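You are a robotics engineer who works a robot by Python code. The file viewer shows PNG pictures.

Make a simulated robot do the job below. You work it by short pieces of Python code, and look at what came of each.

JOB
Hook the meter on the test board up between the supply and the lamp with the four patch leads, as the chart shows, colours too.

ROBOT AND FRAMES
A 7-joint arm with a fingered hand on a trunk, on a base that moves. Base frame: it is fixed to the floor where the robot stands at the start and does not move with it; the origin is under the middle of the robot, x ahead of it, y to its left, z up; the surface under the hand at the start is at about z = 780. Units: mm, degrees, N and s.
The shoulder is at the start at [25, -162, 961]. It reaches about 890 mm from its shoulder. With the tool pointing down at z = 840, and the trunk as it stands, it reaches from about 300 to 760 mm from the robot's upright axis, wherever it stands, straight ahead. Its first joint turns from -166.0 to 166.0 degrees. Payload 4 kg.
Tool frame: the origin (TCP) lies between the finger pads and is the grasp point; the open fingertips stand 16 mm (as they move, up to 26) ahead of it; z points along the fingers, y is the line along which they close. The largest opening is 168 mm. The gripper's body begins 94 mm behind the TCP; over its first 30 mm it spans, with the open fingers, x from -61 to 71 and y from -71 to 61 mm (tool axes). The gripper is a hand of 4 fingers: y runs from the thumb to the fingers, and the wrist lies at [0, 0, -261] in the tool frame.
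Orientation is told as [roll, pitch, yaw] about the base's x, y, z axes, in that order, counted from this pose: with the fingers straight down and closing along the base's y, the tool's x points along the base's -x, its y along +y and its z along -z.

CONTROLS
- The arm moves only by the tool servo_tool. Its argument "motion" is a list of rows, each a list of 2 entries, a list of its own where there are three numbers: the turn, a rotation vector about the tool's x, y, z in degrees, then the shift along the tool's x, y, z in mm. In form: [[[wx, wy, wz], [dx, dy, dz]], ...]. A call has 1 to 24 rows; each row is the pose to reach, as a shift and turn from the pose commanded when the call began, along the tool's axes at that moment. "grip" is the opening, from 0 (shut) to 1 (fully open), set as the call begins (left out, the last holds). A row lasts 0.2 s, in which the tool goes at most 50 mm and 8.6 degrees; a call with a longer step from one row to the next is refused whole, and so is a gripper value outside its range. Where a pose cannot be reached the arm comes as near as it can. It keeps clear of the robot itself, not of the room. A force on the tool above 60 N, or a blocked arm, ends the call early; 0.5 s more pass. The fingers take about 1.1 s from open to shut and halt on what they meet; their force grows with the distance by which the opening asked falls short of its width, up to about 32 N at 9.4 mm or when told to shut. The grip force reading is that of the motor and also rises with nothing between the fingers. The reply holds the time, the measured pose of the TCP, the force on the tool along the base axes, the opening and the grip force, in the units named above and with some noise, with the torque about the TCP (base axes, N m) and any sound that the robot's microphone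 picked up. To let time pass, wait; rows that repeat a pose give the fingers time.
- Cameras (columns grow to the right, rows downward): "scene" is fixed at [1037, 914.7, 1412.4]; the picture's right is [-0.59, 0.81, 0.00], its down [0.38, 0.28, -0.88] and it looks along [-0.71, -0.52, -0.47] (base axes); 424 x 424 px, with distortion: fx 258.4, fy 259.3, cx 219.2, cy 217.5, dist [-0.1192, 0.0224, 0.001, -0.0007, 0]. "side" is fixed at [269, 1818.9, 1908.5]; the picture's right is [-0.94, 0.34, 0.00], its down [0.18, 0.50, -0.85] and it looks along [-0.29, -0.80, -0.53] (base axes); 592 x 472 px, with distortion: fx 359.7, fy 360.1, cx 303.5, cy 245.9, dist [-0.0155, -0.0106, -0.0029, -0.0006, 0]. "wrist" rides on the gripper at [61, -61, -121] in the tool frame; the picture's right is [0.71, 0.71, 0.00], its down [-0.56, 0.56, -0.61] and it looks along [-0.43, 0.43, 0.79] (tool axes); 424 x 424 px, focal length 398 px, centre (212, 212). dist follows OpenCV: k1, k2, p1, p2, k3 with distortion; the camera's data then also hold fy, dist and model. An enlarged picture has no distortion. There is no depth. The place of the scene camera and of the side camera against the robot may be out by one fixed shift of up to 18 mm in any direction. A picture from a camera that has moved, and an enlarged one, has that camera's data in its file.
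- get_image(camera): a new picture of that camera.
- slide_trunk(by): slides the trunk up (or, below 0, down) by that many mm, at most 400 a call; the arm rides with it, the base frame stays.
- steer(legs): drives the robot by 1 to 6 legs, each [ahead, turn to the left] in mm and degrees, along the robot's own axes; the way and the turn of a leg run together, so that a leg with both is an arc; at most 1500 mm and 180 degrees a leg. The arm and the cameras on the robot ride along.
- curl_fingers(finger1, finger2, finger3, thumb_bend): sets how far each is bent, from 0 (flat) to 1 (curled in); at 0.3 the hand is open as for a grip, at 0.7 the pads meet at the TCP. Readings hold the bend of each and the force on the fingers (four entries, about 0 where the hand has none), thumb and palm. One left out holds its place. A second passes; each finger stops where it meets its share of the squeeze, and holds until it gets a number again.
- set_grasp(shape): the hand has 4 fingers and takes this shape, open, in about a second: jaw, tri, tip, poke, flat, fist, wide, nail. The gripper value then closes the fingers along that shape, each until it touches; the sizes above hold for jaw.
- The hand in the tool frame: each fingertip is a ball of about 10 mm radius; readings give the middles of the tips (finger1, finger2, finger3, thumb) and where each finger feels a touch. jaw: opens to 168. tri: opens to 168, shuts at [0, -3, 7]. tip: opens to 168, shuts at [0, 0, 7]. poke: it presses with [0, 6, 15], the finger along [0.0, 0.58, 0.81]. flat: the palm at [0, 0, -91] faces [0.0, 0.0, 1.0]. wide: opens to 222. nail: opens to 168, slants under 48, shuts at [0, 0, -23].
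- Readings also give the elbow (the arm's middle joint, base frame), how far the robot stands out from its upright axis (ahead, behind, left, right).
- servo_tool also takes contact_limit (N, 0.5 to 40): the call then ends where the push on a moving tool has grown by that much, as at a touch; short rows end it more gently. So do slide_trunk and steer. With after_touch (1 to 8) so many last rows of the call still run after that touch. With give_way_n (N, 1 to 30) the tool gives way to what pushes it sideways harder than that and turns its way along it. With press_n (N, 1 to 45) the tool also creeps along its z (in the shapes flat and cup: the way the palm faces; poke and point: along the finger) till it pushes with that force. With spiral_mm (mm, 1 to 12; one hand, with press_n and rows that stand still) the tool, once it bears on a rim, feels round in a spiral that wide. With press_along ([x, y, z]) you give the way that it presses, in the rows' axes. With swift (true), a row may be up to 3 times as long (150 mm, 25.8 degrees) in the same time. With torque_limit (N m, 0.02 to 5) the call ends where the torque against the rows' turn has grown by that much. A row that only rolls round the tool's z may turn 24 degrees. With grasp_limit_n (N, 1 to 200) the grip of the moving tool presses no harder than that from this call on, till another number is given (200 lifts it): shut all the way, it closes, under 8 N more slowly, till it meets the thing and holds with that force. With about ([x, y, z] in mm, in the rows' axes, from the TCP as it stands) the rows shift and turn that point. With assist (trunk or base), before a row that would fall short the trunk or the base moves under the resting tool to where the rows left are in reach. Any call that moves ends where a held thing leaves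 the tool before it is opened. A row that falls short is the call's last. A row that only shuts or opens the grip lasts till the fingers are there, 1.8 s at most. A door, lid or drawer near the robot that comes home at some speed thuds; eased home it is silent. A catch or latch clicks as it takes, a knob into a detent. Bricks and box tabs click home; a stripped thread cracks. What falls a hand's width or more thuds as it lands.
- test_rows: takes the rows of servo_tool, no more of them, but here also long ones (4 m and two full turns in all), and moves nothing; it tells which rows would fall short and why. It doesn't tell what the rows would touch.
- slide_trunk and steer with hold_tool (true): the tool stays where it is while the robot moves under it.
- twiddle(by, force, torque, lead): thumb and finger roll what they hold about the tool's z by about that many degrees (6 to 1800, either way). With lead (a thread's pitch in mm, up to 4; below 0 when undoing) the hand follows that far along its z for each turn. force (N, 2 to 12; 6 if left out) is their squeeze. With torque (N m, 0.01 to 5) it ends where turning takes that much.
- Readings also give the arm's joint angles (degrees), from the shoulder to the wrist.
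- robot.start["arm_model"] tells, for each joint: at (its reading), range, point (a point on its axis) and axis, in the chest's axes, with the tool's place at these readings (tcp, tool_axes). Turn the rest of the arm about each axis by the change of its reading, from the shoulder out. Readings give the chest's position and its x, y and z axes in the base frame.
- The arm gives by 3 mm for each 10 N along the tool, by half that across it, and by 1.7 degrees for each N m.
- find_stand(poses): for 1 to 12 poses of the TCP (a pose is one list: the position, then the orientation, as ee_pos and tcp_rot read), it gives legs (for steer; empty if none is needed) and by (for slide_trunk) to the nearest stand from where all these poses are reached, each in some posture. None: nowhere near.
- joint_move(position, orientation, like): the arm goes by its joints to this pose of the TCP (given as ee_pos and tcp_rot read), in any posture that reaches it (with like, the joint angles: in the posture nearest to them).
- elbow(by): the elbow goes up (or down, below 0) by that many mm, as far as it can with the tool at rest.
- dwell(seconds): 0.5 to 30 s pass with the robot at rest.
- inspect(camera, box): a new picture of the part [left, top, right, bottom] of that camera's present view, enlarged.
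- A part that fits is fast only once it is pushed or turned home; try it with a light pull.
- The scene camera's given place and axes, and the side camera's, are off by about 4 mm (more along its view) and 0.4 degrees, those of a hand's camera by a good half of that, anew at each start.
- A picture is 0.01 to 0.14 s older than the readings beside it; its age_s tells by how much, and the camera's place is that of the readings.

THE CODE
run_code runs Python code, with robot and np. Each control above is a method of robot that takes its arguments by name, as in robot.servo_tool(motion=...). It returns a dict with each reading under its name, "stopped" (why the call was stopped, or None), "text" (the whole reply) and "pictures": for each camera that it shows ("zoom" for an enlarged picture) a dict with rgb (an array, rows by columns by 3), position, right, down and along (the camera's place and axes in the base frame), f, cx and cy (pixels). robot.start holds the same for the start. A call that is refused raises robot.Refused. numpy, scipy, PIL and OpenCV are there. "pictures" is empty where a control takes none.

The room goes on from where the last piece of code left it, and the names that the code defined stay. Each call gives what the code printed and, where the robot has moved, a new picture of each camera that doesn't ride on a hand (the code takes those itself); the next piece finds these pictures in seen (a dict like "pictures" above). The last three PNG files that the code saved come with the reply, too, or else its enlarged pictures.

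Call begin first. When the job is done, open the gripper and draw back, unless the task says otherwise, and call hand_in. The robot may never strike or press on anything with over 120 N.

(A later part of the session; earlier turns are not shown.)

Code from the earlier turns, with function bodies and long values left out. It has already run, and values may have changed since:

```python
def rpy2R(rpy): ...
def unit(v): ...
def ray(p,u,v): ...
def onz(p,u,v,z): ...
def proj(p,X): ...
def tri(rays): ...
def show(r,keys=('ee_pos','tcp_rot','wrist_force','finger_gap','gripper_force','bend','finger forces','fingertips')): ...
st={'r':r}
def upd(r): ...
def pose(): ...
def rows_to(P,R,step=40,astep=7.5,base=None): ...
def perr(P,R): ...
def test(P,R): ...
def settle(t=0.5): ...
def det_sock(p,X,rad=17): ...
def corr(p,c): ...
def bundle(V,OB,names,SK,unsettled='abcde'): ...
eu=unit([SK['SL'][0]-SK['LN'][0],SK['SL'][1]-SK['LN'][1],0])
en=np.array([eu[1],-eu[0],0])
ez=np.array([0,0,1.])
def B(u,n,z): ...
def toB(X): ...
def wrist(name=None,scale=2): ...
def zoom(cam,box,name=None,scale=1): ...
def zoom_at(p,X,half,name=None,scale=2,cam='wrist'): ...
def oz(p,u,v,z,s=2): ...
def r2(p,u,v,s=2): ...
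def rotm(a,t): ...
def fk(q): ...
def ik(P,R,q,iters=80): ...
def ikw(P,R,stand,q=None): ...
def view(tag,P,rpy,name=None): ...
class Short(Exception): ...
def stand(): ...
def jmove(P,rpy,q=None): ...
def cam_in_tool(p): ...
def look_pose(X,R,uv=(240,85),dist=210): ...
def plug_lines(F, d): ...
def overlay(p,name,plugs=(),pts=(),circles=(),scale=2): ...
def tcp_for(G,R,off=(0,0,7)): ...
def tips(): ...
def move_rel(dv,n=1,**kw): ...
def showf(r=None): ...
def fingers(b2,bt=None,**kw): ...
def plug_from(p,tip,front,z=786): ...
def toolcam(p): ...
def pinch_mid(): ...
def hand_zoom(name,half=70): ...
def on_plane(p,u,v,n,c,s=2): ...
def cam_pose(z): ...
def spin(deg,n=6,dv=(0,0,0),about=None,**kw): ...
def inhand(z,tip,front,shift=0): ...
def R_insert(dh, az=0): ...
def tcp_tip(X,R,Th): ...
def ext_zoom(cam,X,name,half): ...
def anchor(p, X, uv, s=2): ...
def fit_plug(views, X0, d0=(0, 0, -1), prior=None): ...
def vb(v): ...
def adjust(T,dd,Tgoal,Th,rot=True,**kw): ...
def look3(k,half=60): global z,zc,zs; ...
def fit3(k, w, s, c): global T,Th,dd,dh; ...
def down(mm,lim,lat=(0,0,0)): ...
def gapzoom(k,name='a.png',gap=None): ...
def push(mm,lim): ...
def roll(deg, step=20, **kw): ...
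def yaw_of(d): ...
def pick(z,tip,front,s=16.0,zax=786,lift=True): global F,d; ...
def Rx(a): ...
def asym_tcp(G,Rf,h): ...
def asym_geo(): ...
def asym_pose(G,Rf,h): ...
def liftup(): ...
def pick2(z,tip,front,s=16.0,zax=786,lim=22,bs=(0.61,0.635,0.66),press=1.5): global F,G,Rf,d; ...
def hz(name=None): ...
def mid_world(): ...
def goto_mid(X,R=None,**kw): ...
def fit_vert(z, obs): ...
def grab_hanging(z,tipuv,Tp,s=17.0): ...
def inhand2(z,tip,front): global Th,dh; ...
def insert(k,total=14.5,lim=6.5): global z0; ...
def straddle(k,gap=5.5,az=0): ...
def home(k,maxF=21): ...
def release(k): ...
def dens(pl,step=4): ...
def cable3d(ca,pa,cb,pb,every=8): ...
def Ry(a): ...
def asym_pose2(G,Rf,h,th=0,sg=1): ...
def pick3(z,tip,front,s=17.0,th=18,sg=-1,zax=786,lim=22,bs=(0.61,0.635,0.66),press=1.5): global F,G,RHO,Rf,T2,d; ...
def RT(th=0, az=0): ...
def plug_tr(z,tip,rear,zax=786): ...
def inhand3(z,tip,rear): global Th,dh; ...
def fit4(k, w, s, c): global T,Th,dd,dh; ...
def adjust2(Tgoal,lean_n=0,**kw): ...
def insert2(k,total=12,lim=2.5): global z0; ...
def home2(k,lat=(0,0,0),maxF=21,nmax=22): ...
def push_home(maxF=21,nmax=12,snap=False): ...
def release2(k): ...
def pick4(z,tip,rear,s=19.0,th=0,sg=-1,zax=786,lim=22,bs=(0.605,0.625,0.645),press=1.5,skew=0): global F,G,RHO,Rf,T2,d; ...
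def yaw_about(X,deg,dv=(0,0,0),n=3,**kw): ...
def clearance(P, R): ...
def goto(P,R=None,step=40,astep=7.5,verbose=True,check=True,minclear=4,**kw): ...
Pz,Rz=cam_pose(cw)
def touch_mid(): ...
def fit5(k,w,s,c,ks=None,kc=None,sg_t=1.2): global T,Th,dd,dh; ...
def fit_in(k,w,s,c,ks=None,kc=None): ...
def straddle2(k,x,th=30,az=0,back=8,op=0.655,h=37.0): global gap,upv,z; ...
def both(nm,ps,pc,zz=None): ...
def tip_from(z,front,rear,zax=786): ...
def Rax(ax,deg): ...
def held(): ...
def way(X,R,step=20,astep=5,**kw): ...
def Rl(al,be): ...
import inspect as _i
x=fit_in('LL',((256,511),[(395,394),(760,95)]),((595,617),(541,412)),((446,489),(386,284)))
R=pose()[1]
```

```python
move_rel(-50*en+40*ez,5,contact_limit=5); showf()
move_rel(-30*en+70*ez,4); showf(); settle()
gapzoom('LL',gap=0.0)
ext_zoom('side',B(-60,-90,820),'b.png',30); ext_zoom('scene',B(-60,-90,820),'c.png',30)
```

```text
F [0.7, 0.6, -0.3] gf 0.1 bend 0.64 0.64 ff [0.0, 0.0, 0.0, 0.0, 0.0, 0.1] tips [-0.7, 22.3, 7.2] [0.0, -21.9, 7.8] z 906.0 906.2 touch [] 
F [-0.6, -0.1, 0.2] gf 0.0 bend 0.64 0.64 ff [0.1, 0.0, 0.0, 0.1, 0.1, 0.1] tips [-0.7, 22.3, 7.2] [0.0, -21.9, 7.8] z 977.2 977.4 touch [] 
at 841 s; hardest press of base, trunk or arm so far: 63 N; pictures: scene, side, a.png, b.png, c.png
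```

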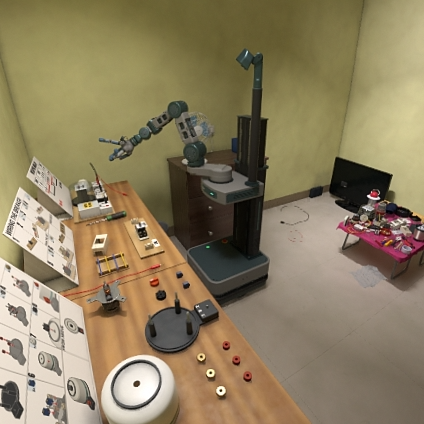

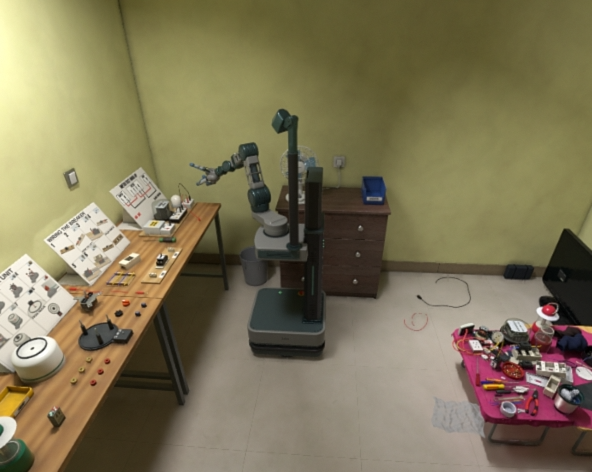

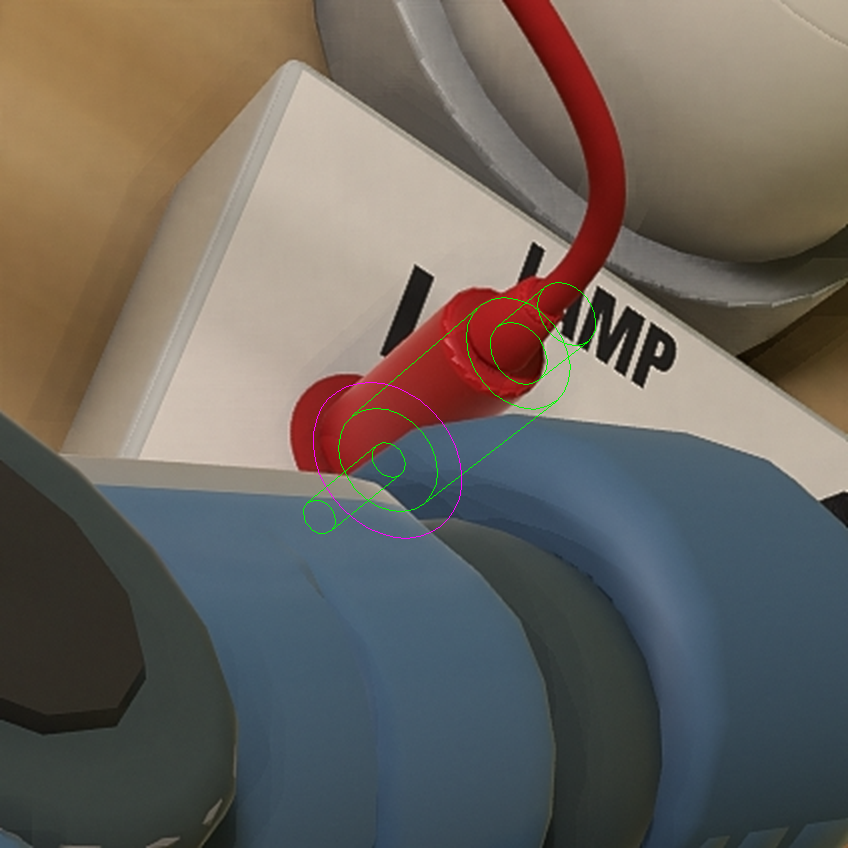

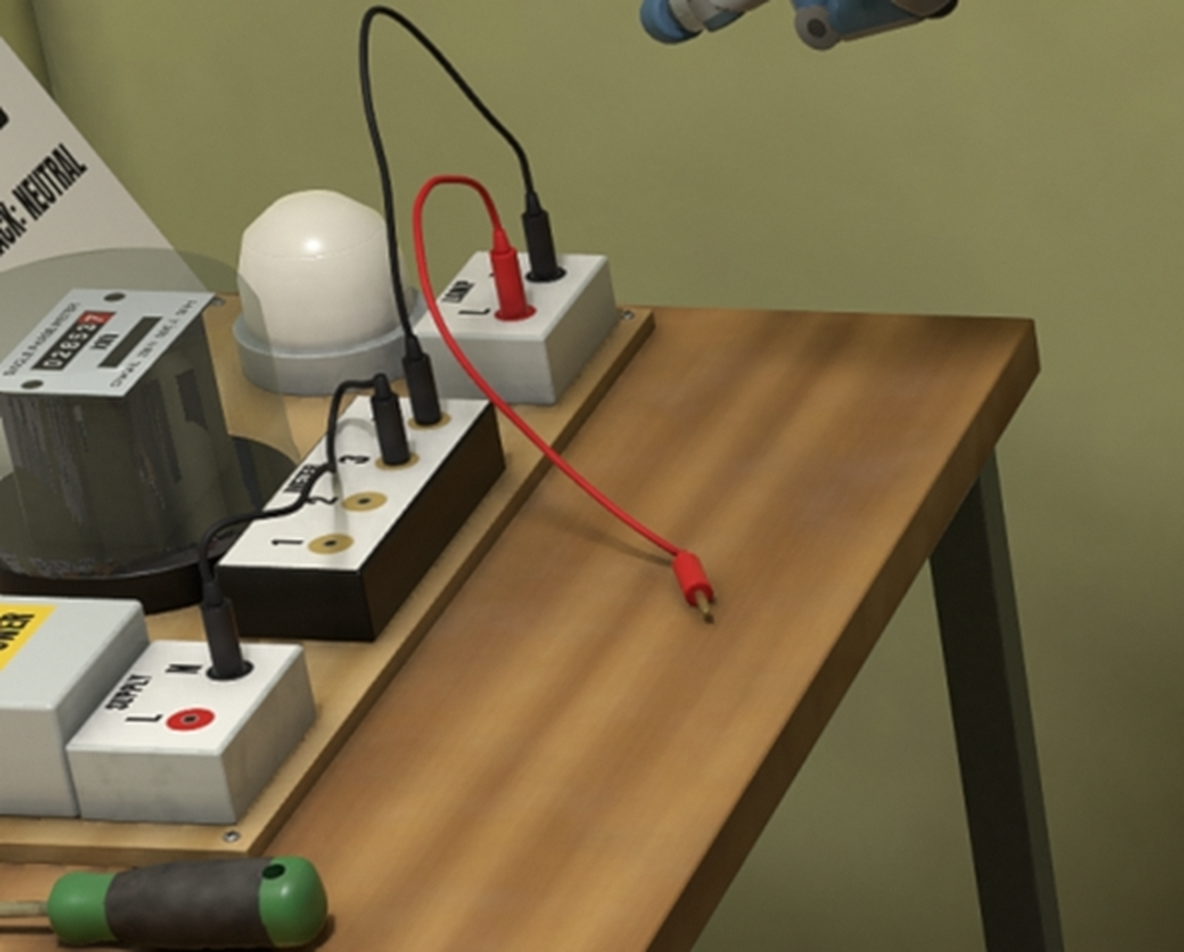

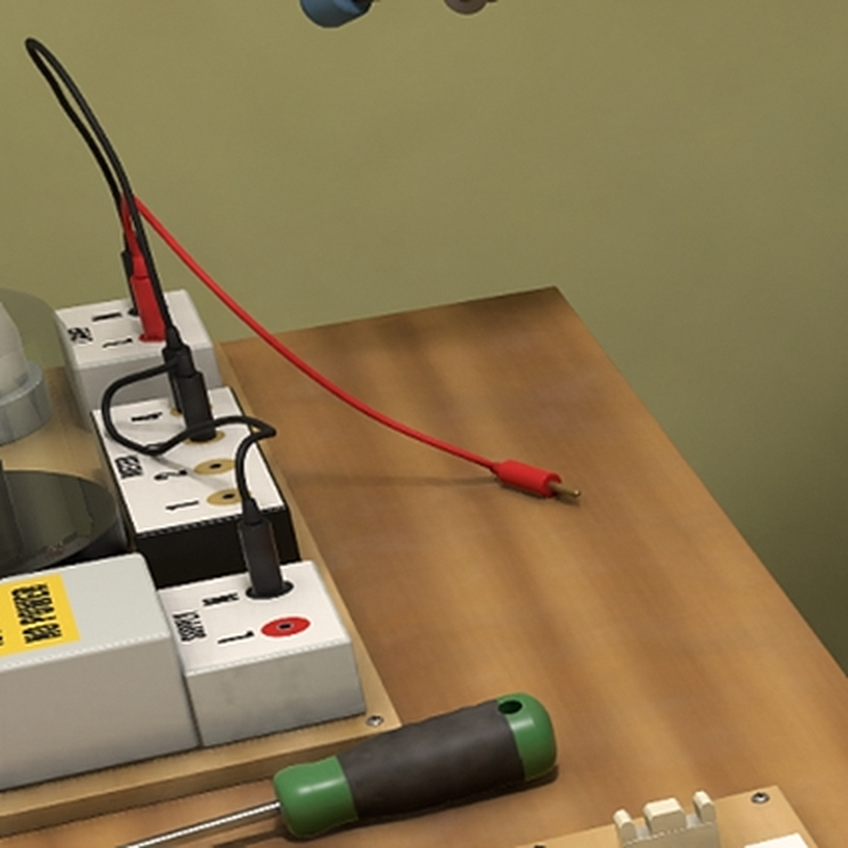

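```python
zs=ext_zoom('side',B(-60,-90,820),None,30); zc=ext_zoom('scene',B(-60,-90,820),None,30)
for nm,a,b in (('tip',(709,620),(579,495)),('rear',(684,556),(502,471))):
    X,e=tri([r2(zs,*a),r2(zc,*b)]); print(nm,toB(X),e, toB(oz(zs,*a,786)),toB(oz(zc,*b,786)))
Tt,_=tri([r2(zs,709,620),r2(zc,579,495)]); Q,_=tri([r2(zs,684,556),r2(zc,502,471)])
d=unit((Tt-Q)*[1,1,0]); print(vb(d)); G=Q+11*d
T2=np.array([0,-6,-3.9]);RHO=25.9; Rf=rpy2R([0,0,yaw_of(-d)])
for sg in (1,-1):
    P,R=asym_pose2(G,Rf,8,0,sg); print(sg,'z',vb(R[:,2]),'x',vb(R[:,0]),'f1',toB(P+R@[129,0,-18]),'wrist',toB(P-261*R[:,2]),ikw(P,R,stand()))
print(st['r']['joint angles'],stand())
```

```text
tip [ -14.5 -142.1  789.5] [7.753323003778647, 7.753323003778632] [  -5.3 -146.4  786. ] [ -43.1 -144.4  786. ]
rear [ -61.4 -117.2  791.5] [5.70950802268778, 5.7095080226879915] [ -60.  -118.3  786. ] [ -90.6 -119.7  786. ]
[ 0.9 -0.5 -0. ]
1 z [ 0.2  0.4 -0.9] x [-0.9  0.5  0. ] f1 [-178.8  -86.8  798.1] wrist [-114.5 -241.  1016.7] (array([ 14. ,  35.2,  35.4, 106.5, -28.9,  28.4, 119.5]), np.float64(2.3968091048210664e-13), np.float64(40.516386441782956))
-1 z [-0.2 -0.4 -0.9] x [-0.9  0.5  0. ] f1 [-152.6  -37.2  798.1] wrist [  11.1   -3.8 1016.7] (array([ 24.4, -20.6,  68.7,  44.9,  67.5,  77.3,  83.6]), np.float64(41.387101481062786), np.float64(16.525474643651194))
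[47.6, 6.6, 15.6, 115.1, -36.5, -1.7, 63.2] (-264.4, 50.1, np.float64(-23.26028298836342), 1019.4)
at 841 s; hardest press of base, trunk or arm so far: 63 N; pictures: 1380_zoom.png, 1381_zoom.png
```

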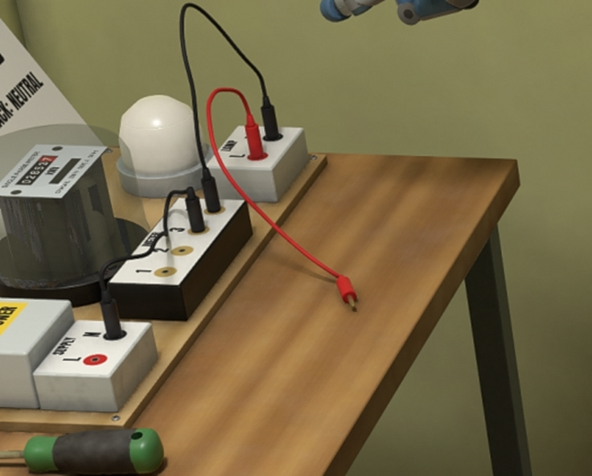

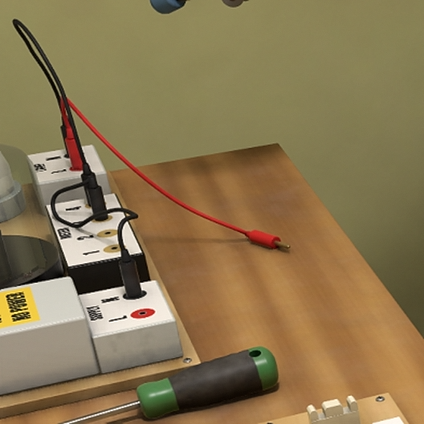

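```python
fingers(0.775,0.575)
P,R=asym_pose2(G+4*eu,Rf,8,0,1)
goto(P+[0,0,170]-30*en,R); goto(P+[0,0,55],R); settle(); showf()
p=wrist('b.png') if 'name' in str(_i.signature(wrist)) else wrist()
z=zoom_at(p,B(-40,-128,786),90); overlay(z,'a.png'); ext_zoom('side',B(-60,-90,820),'c.png',30)
```

```text
F [0.5, 0.1, 0.1] gf 0.1 bend 0.76 0.57 ff [0.1, 0.0, 0.0, 0.1, 0.0, 0.1] tips [-0.4, -3.0, -3.2] [0.2, -37.2, 6.8] z 982.8 978.2 touch [] 
goto [ 160.2 -401.7  951.9] err [-3.7 -0.5  1.2] 0.5 F [0.3, -0.1, -0.3] q [34.3, 10.1, 9.1, 106.7, -38.2, 48.7, 140.8] 
goto [ 187.6 -413.8  836.9] err [ 0.4 -0.7 -2.2] 0.6 F [0.3, -0.2, 0.5] q [31.8, 9.9, 24.3, 110.9, -29.1, 31.7, 128.8] 
F [-0.8, 0.4, -0.5] gf 0.1 bend 0.77 0.57 ff [0.0, 0.0, 0.0, 0.1, 0.1, 0.0] tips [-0.7, -4.8, -3.7] [0.2, -37.2, 6.8] z 844.4 849.3 touch [] 
at 846 s; hardest press of base, trunk or arm so far: 63 N; pictures: scene, side, b.png, a.png, c.png
```

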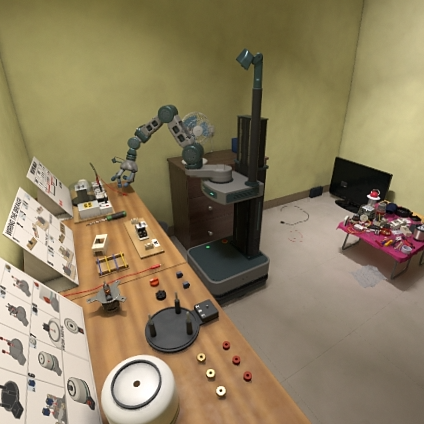

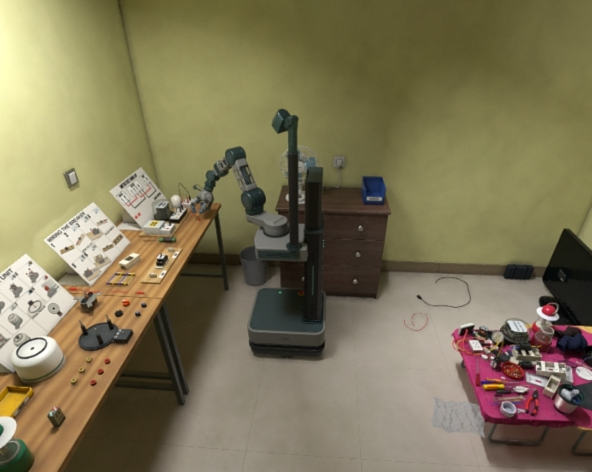

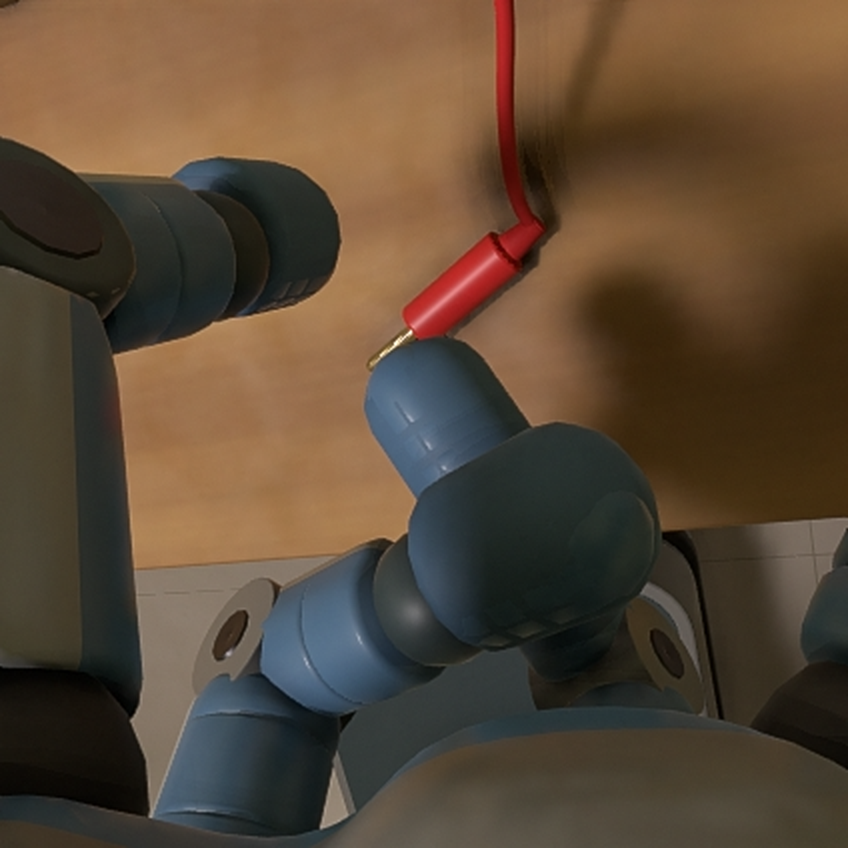

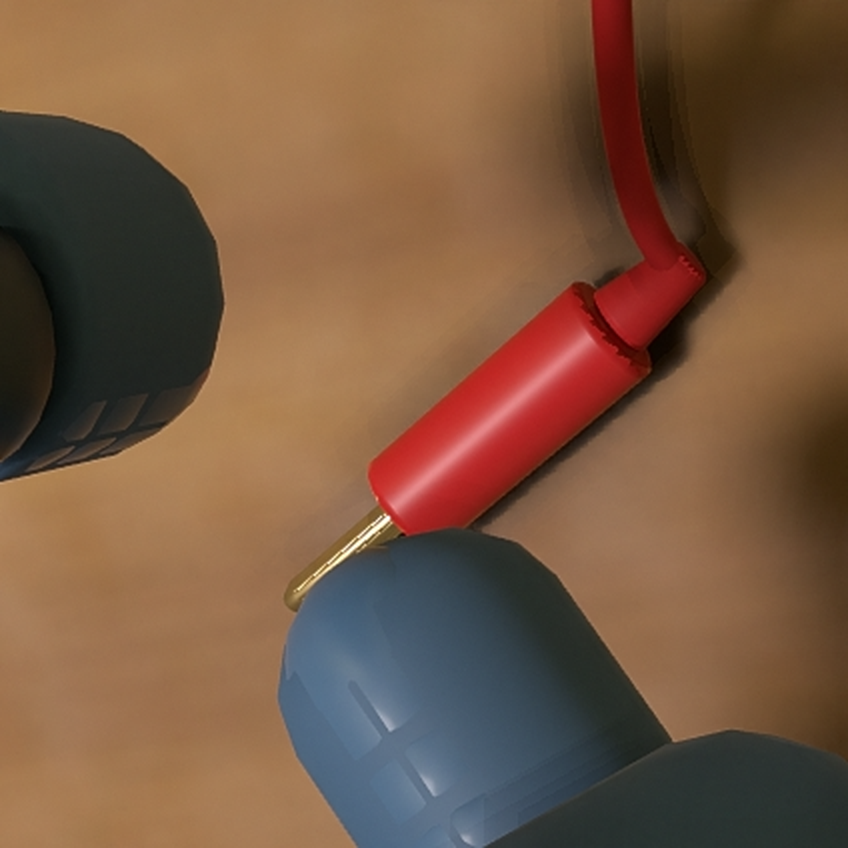

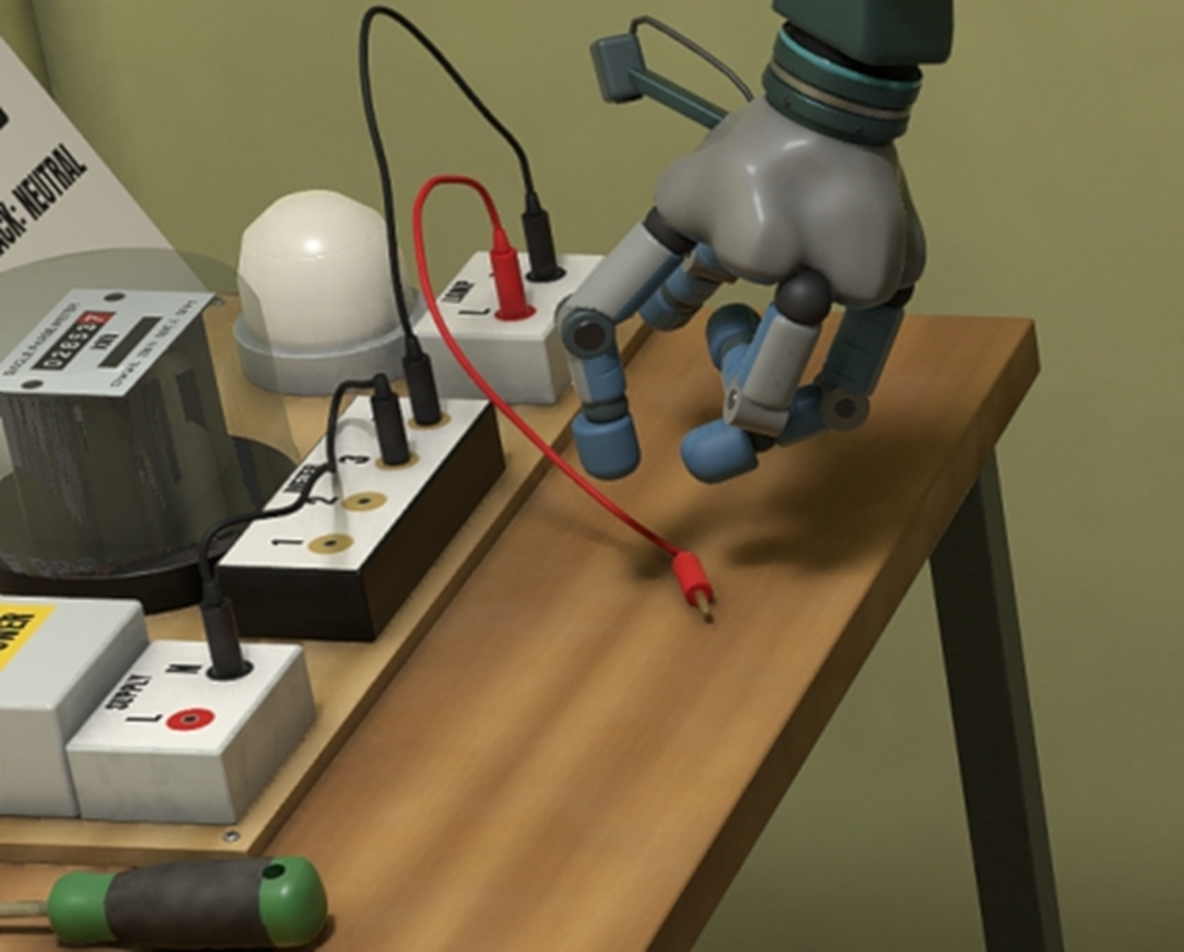

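```python
ok=pick4(z,(290,604),(612,328),sg=1,bs=(0.61,0.635),press=1.0)
p=wrist(); z=zoom_at(p,G,90); overlay(z,'a.png'); ext_zoom('side',G+[0,0,15],'b.png',14); ext_zoom('scene',G+[0,0,15],'c.png',14)
```

```text
front [ -35.4 -136.   786. ] len 47.7 d [0.88, -0.47, 0.0]
T2 [ 0.  -4.8 -3.7] rho 25.4
f1 lands [-175.6  -91.1  796.4]
F [0.1, -0.7, 0.0] gf 0.0 bend 0.77 0.57 ff [0.0, 0.0, 0.1, 0.0, 0.0, 0.0] tips [-0.7, -4.8, -3.7] [0.2, -37.2, 6.8] z 801.2 805.9 touch [] 
F [1.4, 0.6, 2.4] gf 1.5 bend 0.77 0.57 ff [0.1, 2.7, 0.0, 0.1, 0.0, 0.0] tips [-0.7, -4.8, -3.7] [0.2, -37.2, 6.8] z 789.1 793.8 touch [[0.1, -0.7, 4.3]] stopped in row 17: the force on the tool changed b
F [-1.9, -0.9, 5.2] gf 2.6 bend 0.77 0.57 ff [0.0, 4.9, 0.0, 0.0, 0.0, 0.0] tips [-0.4, -3.4, -4.6] [0.2, -37.2, 6.8] z 789.0 793.5 touch [[0.4, -0.2, 2.7]] 
F [0.0, -1.1, 5.3] gf 6.4 bend 0.77 0.6 ff [0.0, 9.0, 0.1, 0.1, 3.6, 0.1] tips [0.2, -4.0, -3.7] [0.1, -28.6, 5.7] z 788.5 790.8 touch [[0.1, -4.5, 1.7], [0.1, -21.2, 3.8]] 
F [-1.3, 0.5, 5.0] gf 5.8 bend 0.77 0.62 ff [0.0, 4.0, 0.0, 0.1, 8.1, 0.0] tips [-0.4, -3.7, -5.0] [0.1, -26.8, 6.5] z 789.6 789.4 touch [[-0.2, -9.5, -1.3], [1.0, -25.2, 11.5]]
at 855 s; hardest press of base, trunk or arm so far: 63 N; pictures: scene, side, a.png, b.png, c.png
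```

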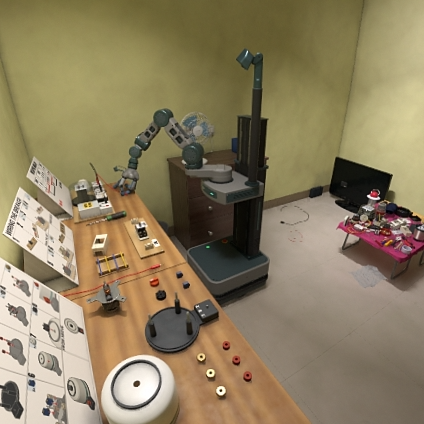

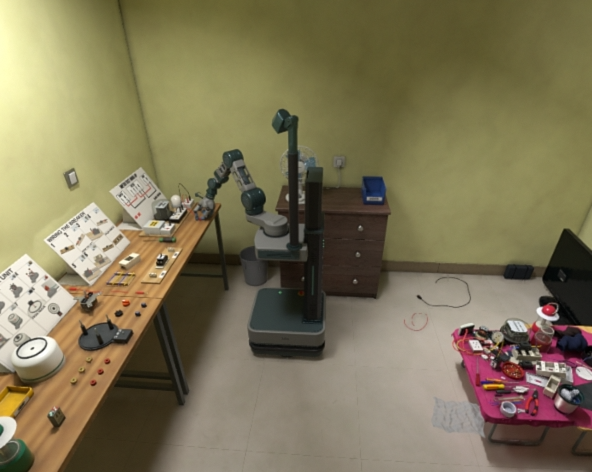

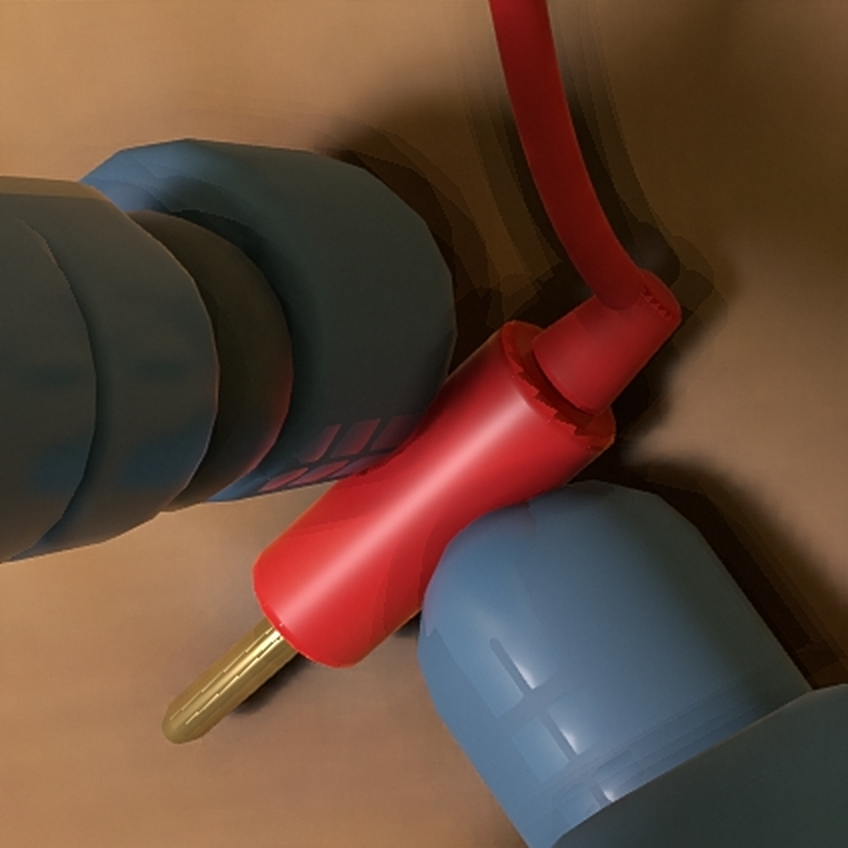

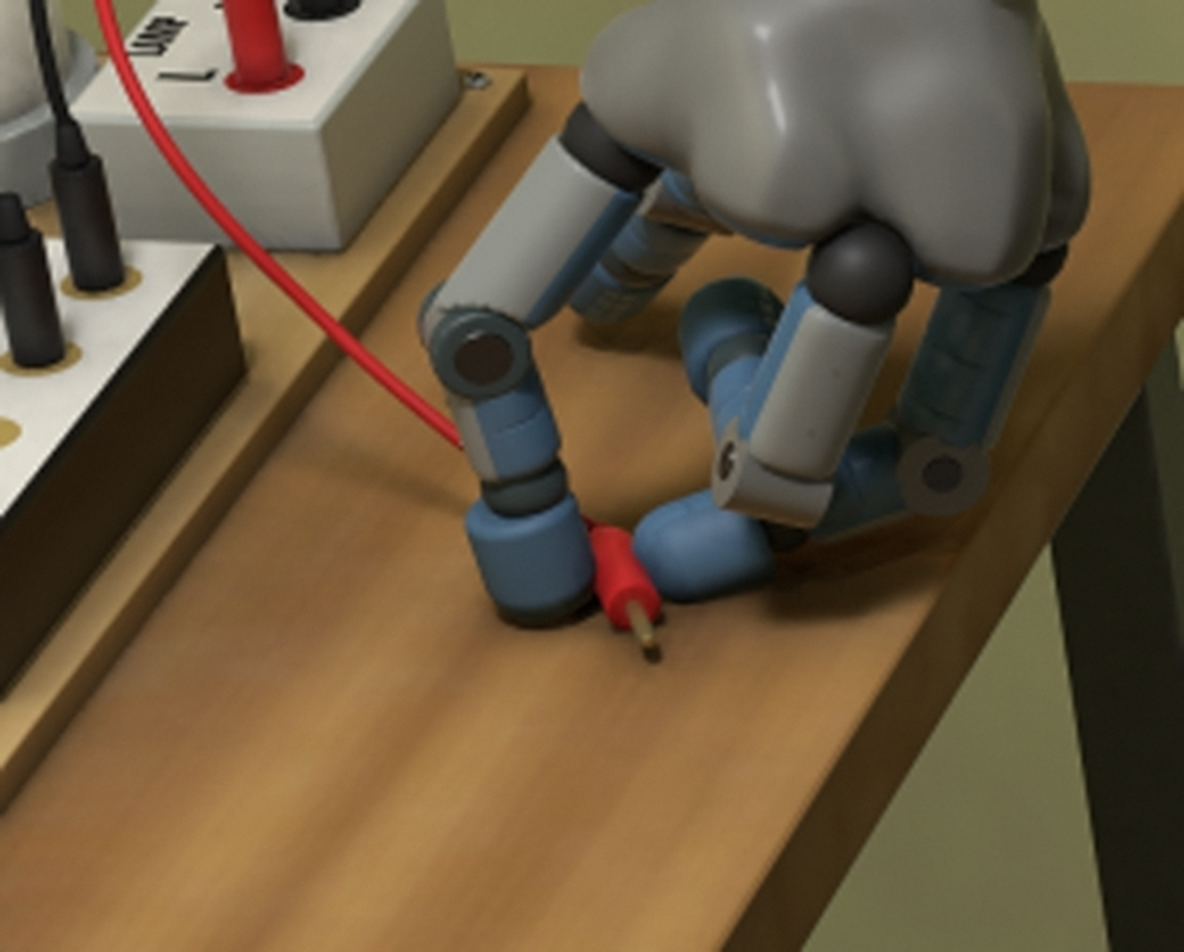

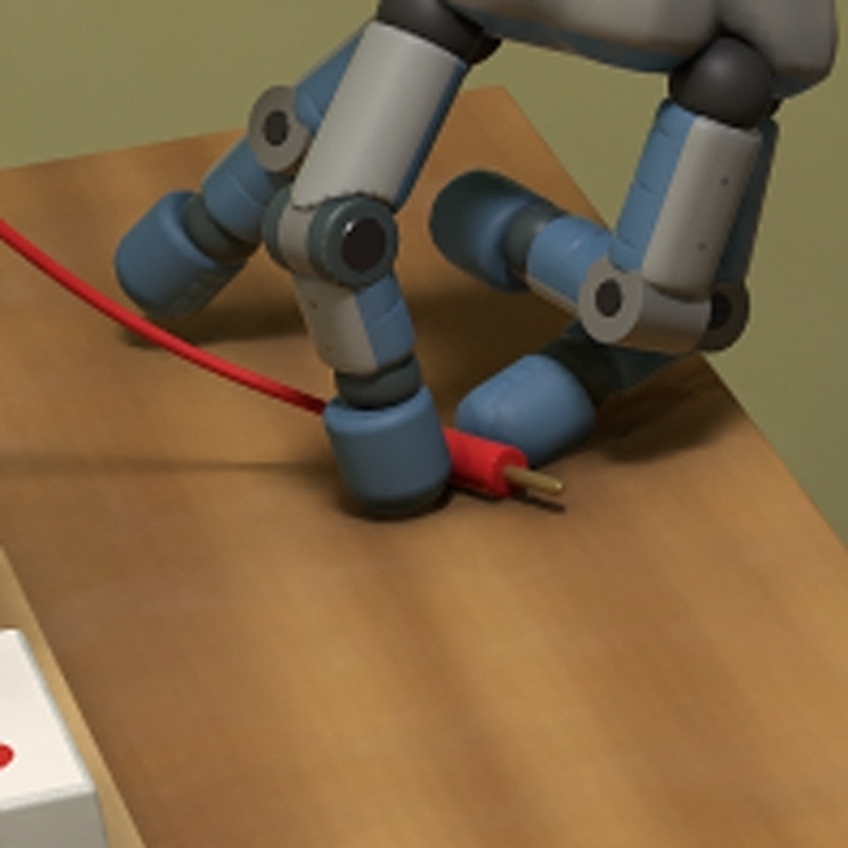

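```python
r=upd(robot.curl_fingers(thumb_bend=0.66)); showf()
liftup()
p=wrist(); z=zoom_at(p,mid_world(),90); overlay(z,'a.png'); ext_zoom('side',G+[0,0,15],'b.png',14); ext_zoom('scene',G+[0,0,15],'c.png',14)
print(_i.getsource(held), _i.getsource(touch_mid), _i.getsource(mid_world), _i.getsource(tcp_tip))
```

```text
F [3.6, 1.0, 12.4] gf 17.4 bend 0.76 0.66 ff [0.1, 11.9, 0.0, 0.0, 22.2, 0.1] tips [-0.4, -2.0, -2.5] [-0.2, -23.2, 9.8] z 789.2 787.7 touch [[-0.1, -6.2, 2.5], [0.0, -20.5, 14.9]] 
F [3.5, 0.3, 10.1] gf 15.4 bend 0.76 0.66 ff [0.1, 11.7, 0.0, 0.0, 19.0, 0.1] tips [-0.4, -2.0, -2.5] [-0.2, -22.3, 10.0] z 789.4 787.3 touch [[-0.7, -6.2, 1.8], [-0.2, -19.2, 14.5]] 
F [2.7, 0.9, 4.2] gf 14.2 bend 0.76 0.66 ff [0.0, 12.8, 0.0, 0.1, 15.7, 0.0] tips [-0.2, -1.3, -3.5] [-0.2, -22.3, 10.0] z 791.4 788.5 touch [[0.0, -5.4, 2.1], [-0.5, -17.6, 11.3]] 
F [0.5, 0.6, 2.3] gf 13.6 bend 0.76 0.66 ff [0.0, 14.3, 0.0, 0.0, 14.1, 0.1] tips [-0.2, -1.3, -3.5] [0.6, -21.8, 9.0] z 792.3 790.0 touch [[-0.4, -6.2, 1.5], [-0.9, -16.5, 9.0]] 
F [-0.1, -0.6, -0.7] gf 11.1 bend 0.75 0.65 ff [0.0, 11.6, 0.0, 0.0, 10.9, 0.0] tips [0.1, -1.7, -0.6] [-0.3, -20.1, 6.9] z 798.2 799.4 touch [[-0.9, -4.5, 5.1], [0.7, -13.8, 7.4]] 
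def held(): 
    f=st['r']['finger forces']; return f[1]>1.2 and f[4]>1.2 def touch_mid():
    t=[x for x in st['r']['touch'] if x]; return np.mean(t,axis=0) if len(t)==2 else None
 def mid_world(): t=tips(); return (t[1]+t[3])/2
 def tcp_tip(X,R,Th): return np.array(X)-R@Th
at 859 s; hardest press of base, trunk or arm so far: 63 N; pictures: scene, side, a.png, b.png, c.png
```

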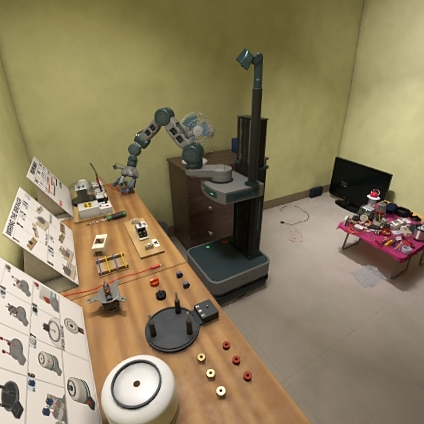

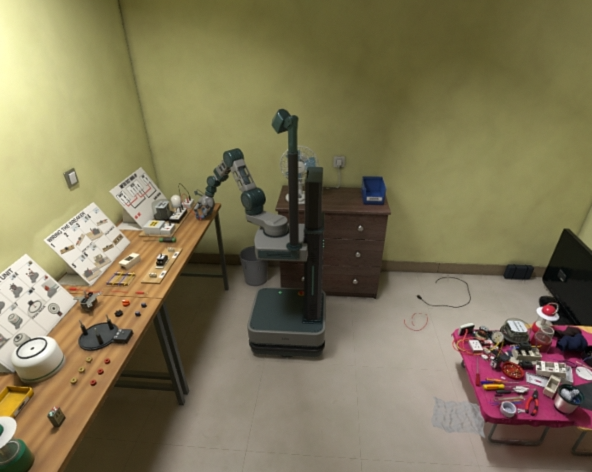

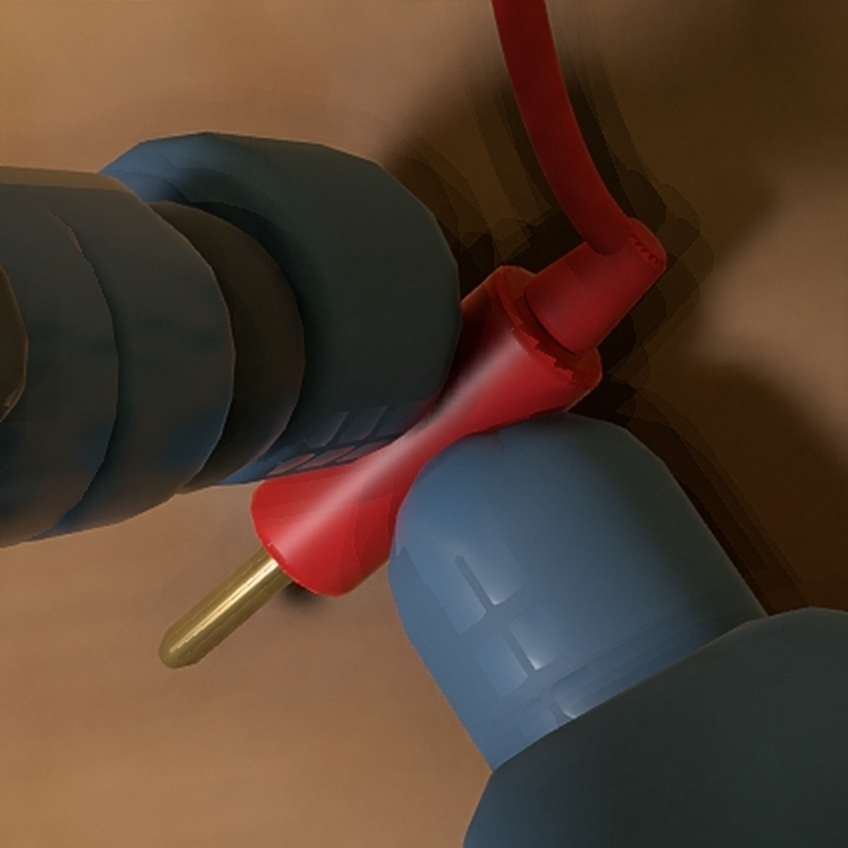

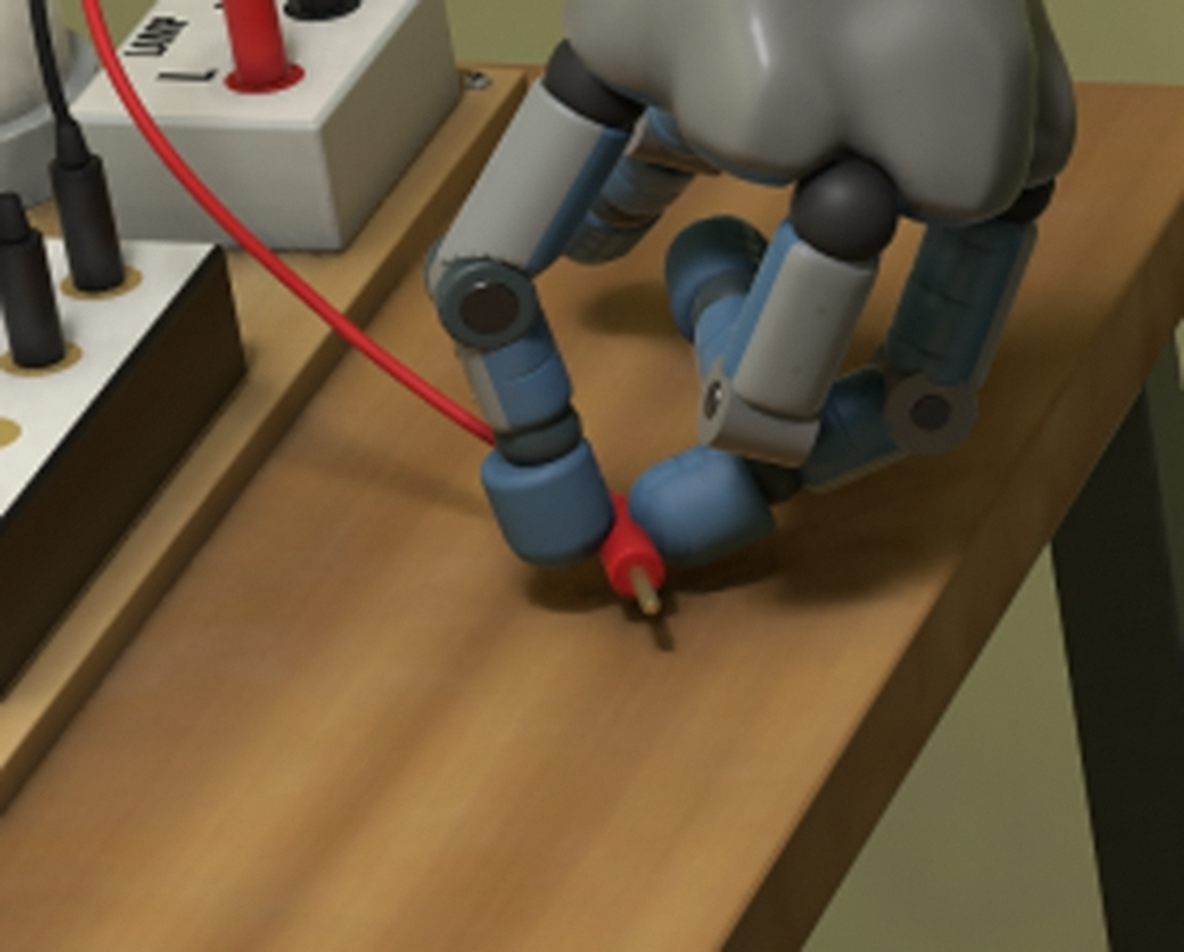

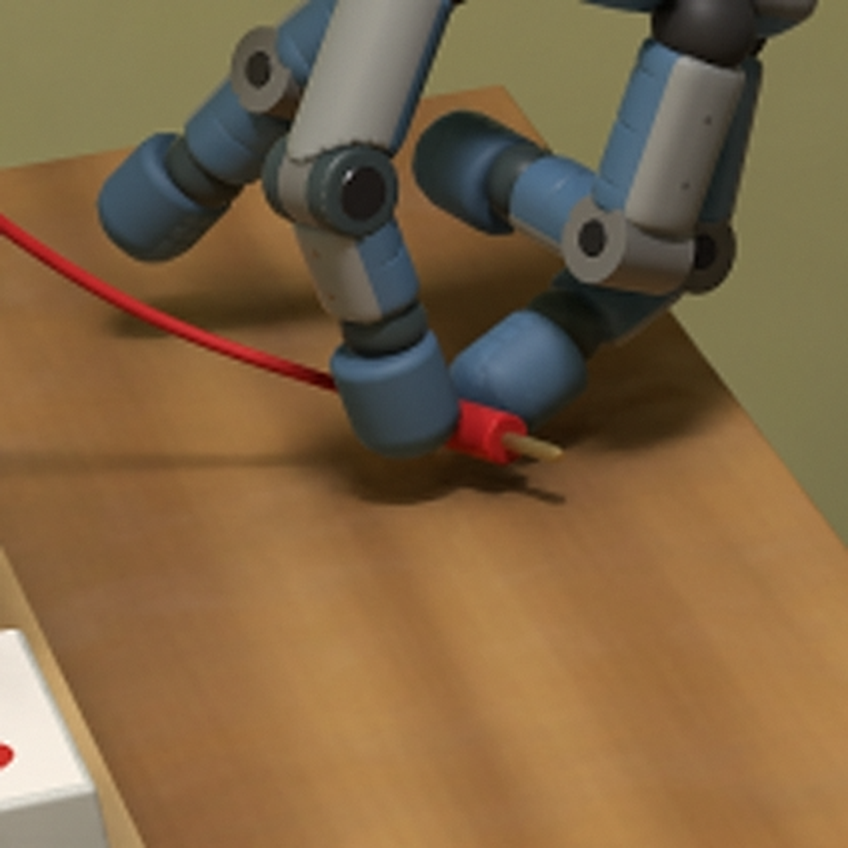

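```python
for i in range(3):
    upd(robot.dwell(seconds=1.5)); showf()
p=wrist(); z=zoom_at(p,mid_world(),90); overlay(z,'a.png')
```

```text
F [-0.2, 0.2, -0.8] gf 10.9 bend 0.74 0.66 ff [0.1, 11.6, 0.0, 0.0, 9.7, 0.1] tips [-0.8, 2.2, -0.5] [0.3, -18.4, 6.9] z 796.3 798.5 touch [[0.6, -1.5, 6.8], [-0.3, -11.3, 8.7]] 
F [0.1, 0.0, -0.6] gf 10.9 bend 0.74 0.66 ff [0.0, 11.7, 0.0, 0.0, 9.7, 0.0] tips [-0.8, 2.2, -0.5] [0.3, -18.4, 6.9] z 796.3 798.5 touch [[-0.7, -2.5, 6.9], [-0.4, -11.2, 8.0]] 
F [0.4, 0.2, 0.7] gf 10.2 bend 0.74 0.66 ff [0.0, 11.5, 0.0, 0.1, 9.8, 0.0] tips [-0.8, 2.2, -0.5] [0.3, -18.4, 6.9] z 796.3 798.5 touch [[0.0, -2.2, 6.9], [-0.1, -10.4, 8.4]]
at 863 s; hardest press of base, trunk or arm so far: 63 N; pictures: scene, side, a.png
```

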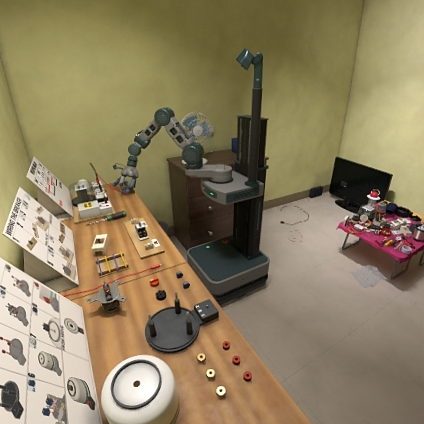

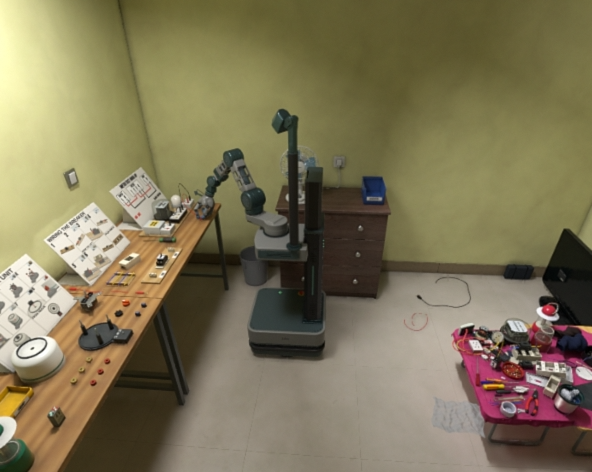

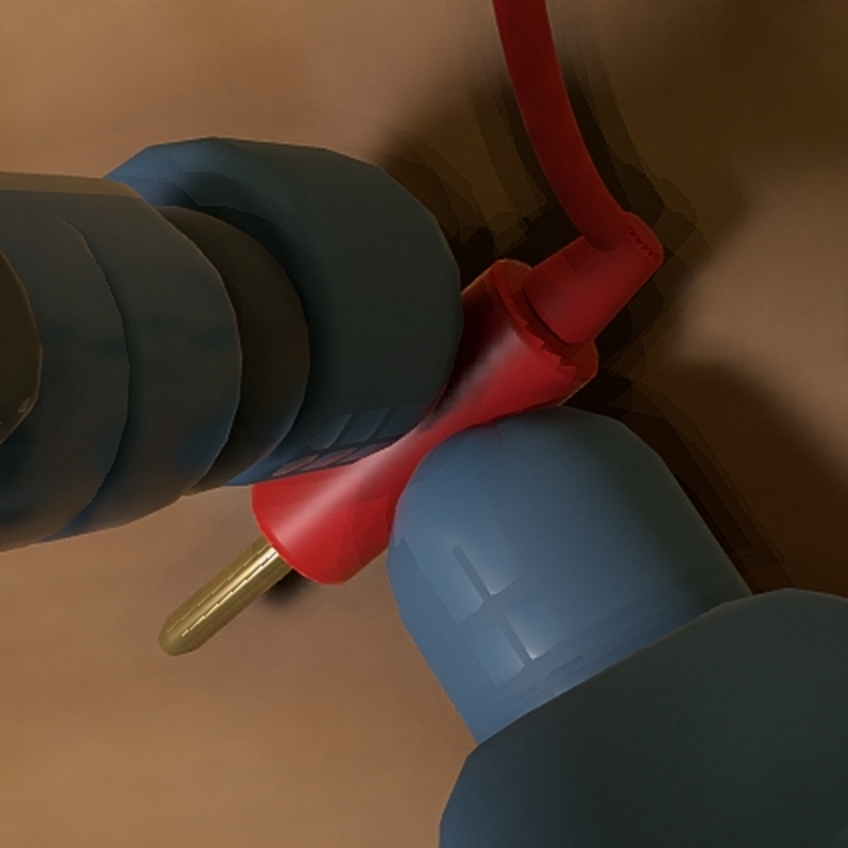

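```python
cH=np.array([0,-6,10.]); Th=np.array([-37,-6,10.]); dh=np.array([-1.,0,0])
P,R=pose(); X=P+R@cH
way(X+[0,0,70],R)
way(B(-48,-95,905),RT(20,-10))
way(B(-40,-55,895),RT(8,-10)); settle(); showf()
p=wrist(); z=zoom_at(p,pose()[0]+pose()[1]@(Th*[0.5,1,1]),110); Pz,Rz=cam_pose(z); overlay(z,'a.png',[(Pz+Rz@(Th-18*dh),Rz@dh)])
zs=ext_zoom('side',B(-60,-40,860),'b.png',24); zc=ext_zoom('scene',B(-60,-40,860),'c.png',24)
```

```text
[ -56. -133.  860.] ff 11.8 9.8 [-0.8, 2.2, -0.5] [0.3, -18.4, 6.9] [31.3, 11.2, 21.1, 108.8, -30.5, 36.8, 131.4] 
goto [ 221.6 -423.4  908.4] err [17.2 -4.3 20.8] 40.8 F [-0.2, 0.0, -0.1] q [27.7, 9.4, 6.9, 133.8, -19.4, 0.6, 99.6] STOP stopped in row 10: the held thing left the tool; the commanded pose is now the measured one
[-48. -95. 905.] ff 0.0 0.0 [-0.2, -3.2, -3.3] [0.3, -18.4, 6.9] [27.7, 9.4, 6.9, 133.8, -19.4, 0.6, 99.6] stopped in row 10: the held thing left the tool; the commanded pose is now the measured one
Traceback (most recent call last):
  File "code172", line 4, in <module>
    way(B(-48,-95,905),RT(20,-10))
    ~~~^^^^^^^^^^^^^^^^^^^^^^^^^^^
  File "code152", line 3, in way
    if r['stopped'] or not held(): raise Short('stopped or not held')
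                                   ^^^^^^^^^^^^^^^^^^^^^^^^^^^^^^^^^^
Short: stopped or not held
at 867 s; hardest press of base, trunk or arm so far: 63 N; pictures: scene, side
```

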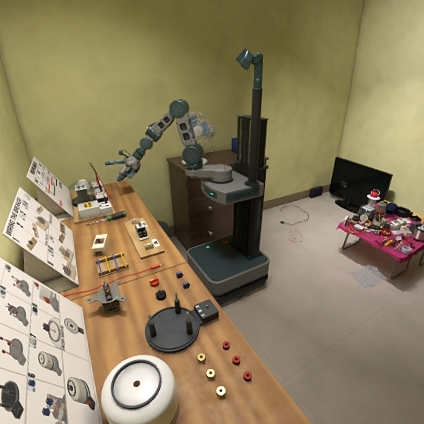

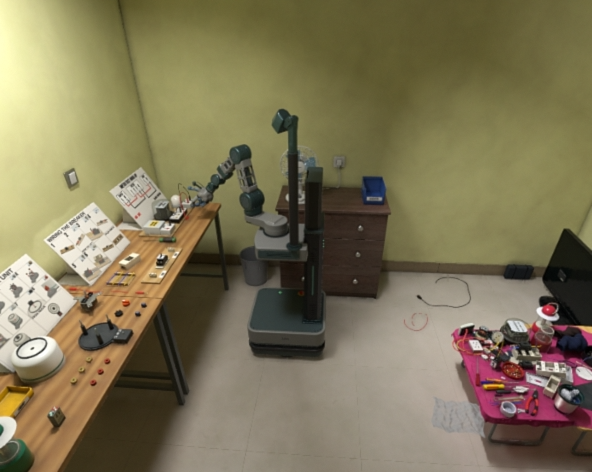

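```python
print(st['r']['text'][-600:])
p=wrist('a.png')
zs=ext_zoom('side',B(-60,-90,820),'b.png',30); zc=ext_zoom('scene',B(-60,-90,820),'c.png',30)
```

```text
-53.0], [0.3, -18.4, 6.9]]
joint angles: [27.7, 9.4, 6.9, 133.8, -19.4, 0.6, 99.6]
elbow: [-66.5, -160.9, 1276.8]
joints allow a turn about the tool's z of: [80.0, -290.0]
trunk travel left (down, up): [-503.0, 87.0]
robot x, y, heading: [-262.5, 46.4, -23.1]
stands out: [688.0, 255.0, 267.0, 337.0]
chest position: [-264.7, 50.3, 1018.8]
chest axes: [[0.9187, -0.3949, 0.0001], [0.3949, 0.9187, -0.0001], [-0.0001, 0.0001, 1.0]]
heard: thud
hardest press of base, trunk or arm so far: 63 N
stops so far: 1
stopped in row 10: the held thing left the tool; the commanded pose is now the measured one
at 867 s; hardest press of base, trunk or arm so far: 63 N; pictures: a.png, b.png, c.png
```

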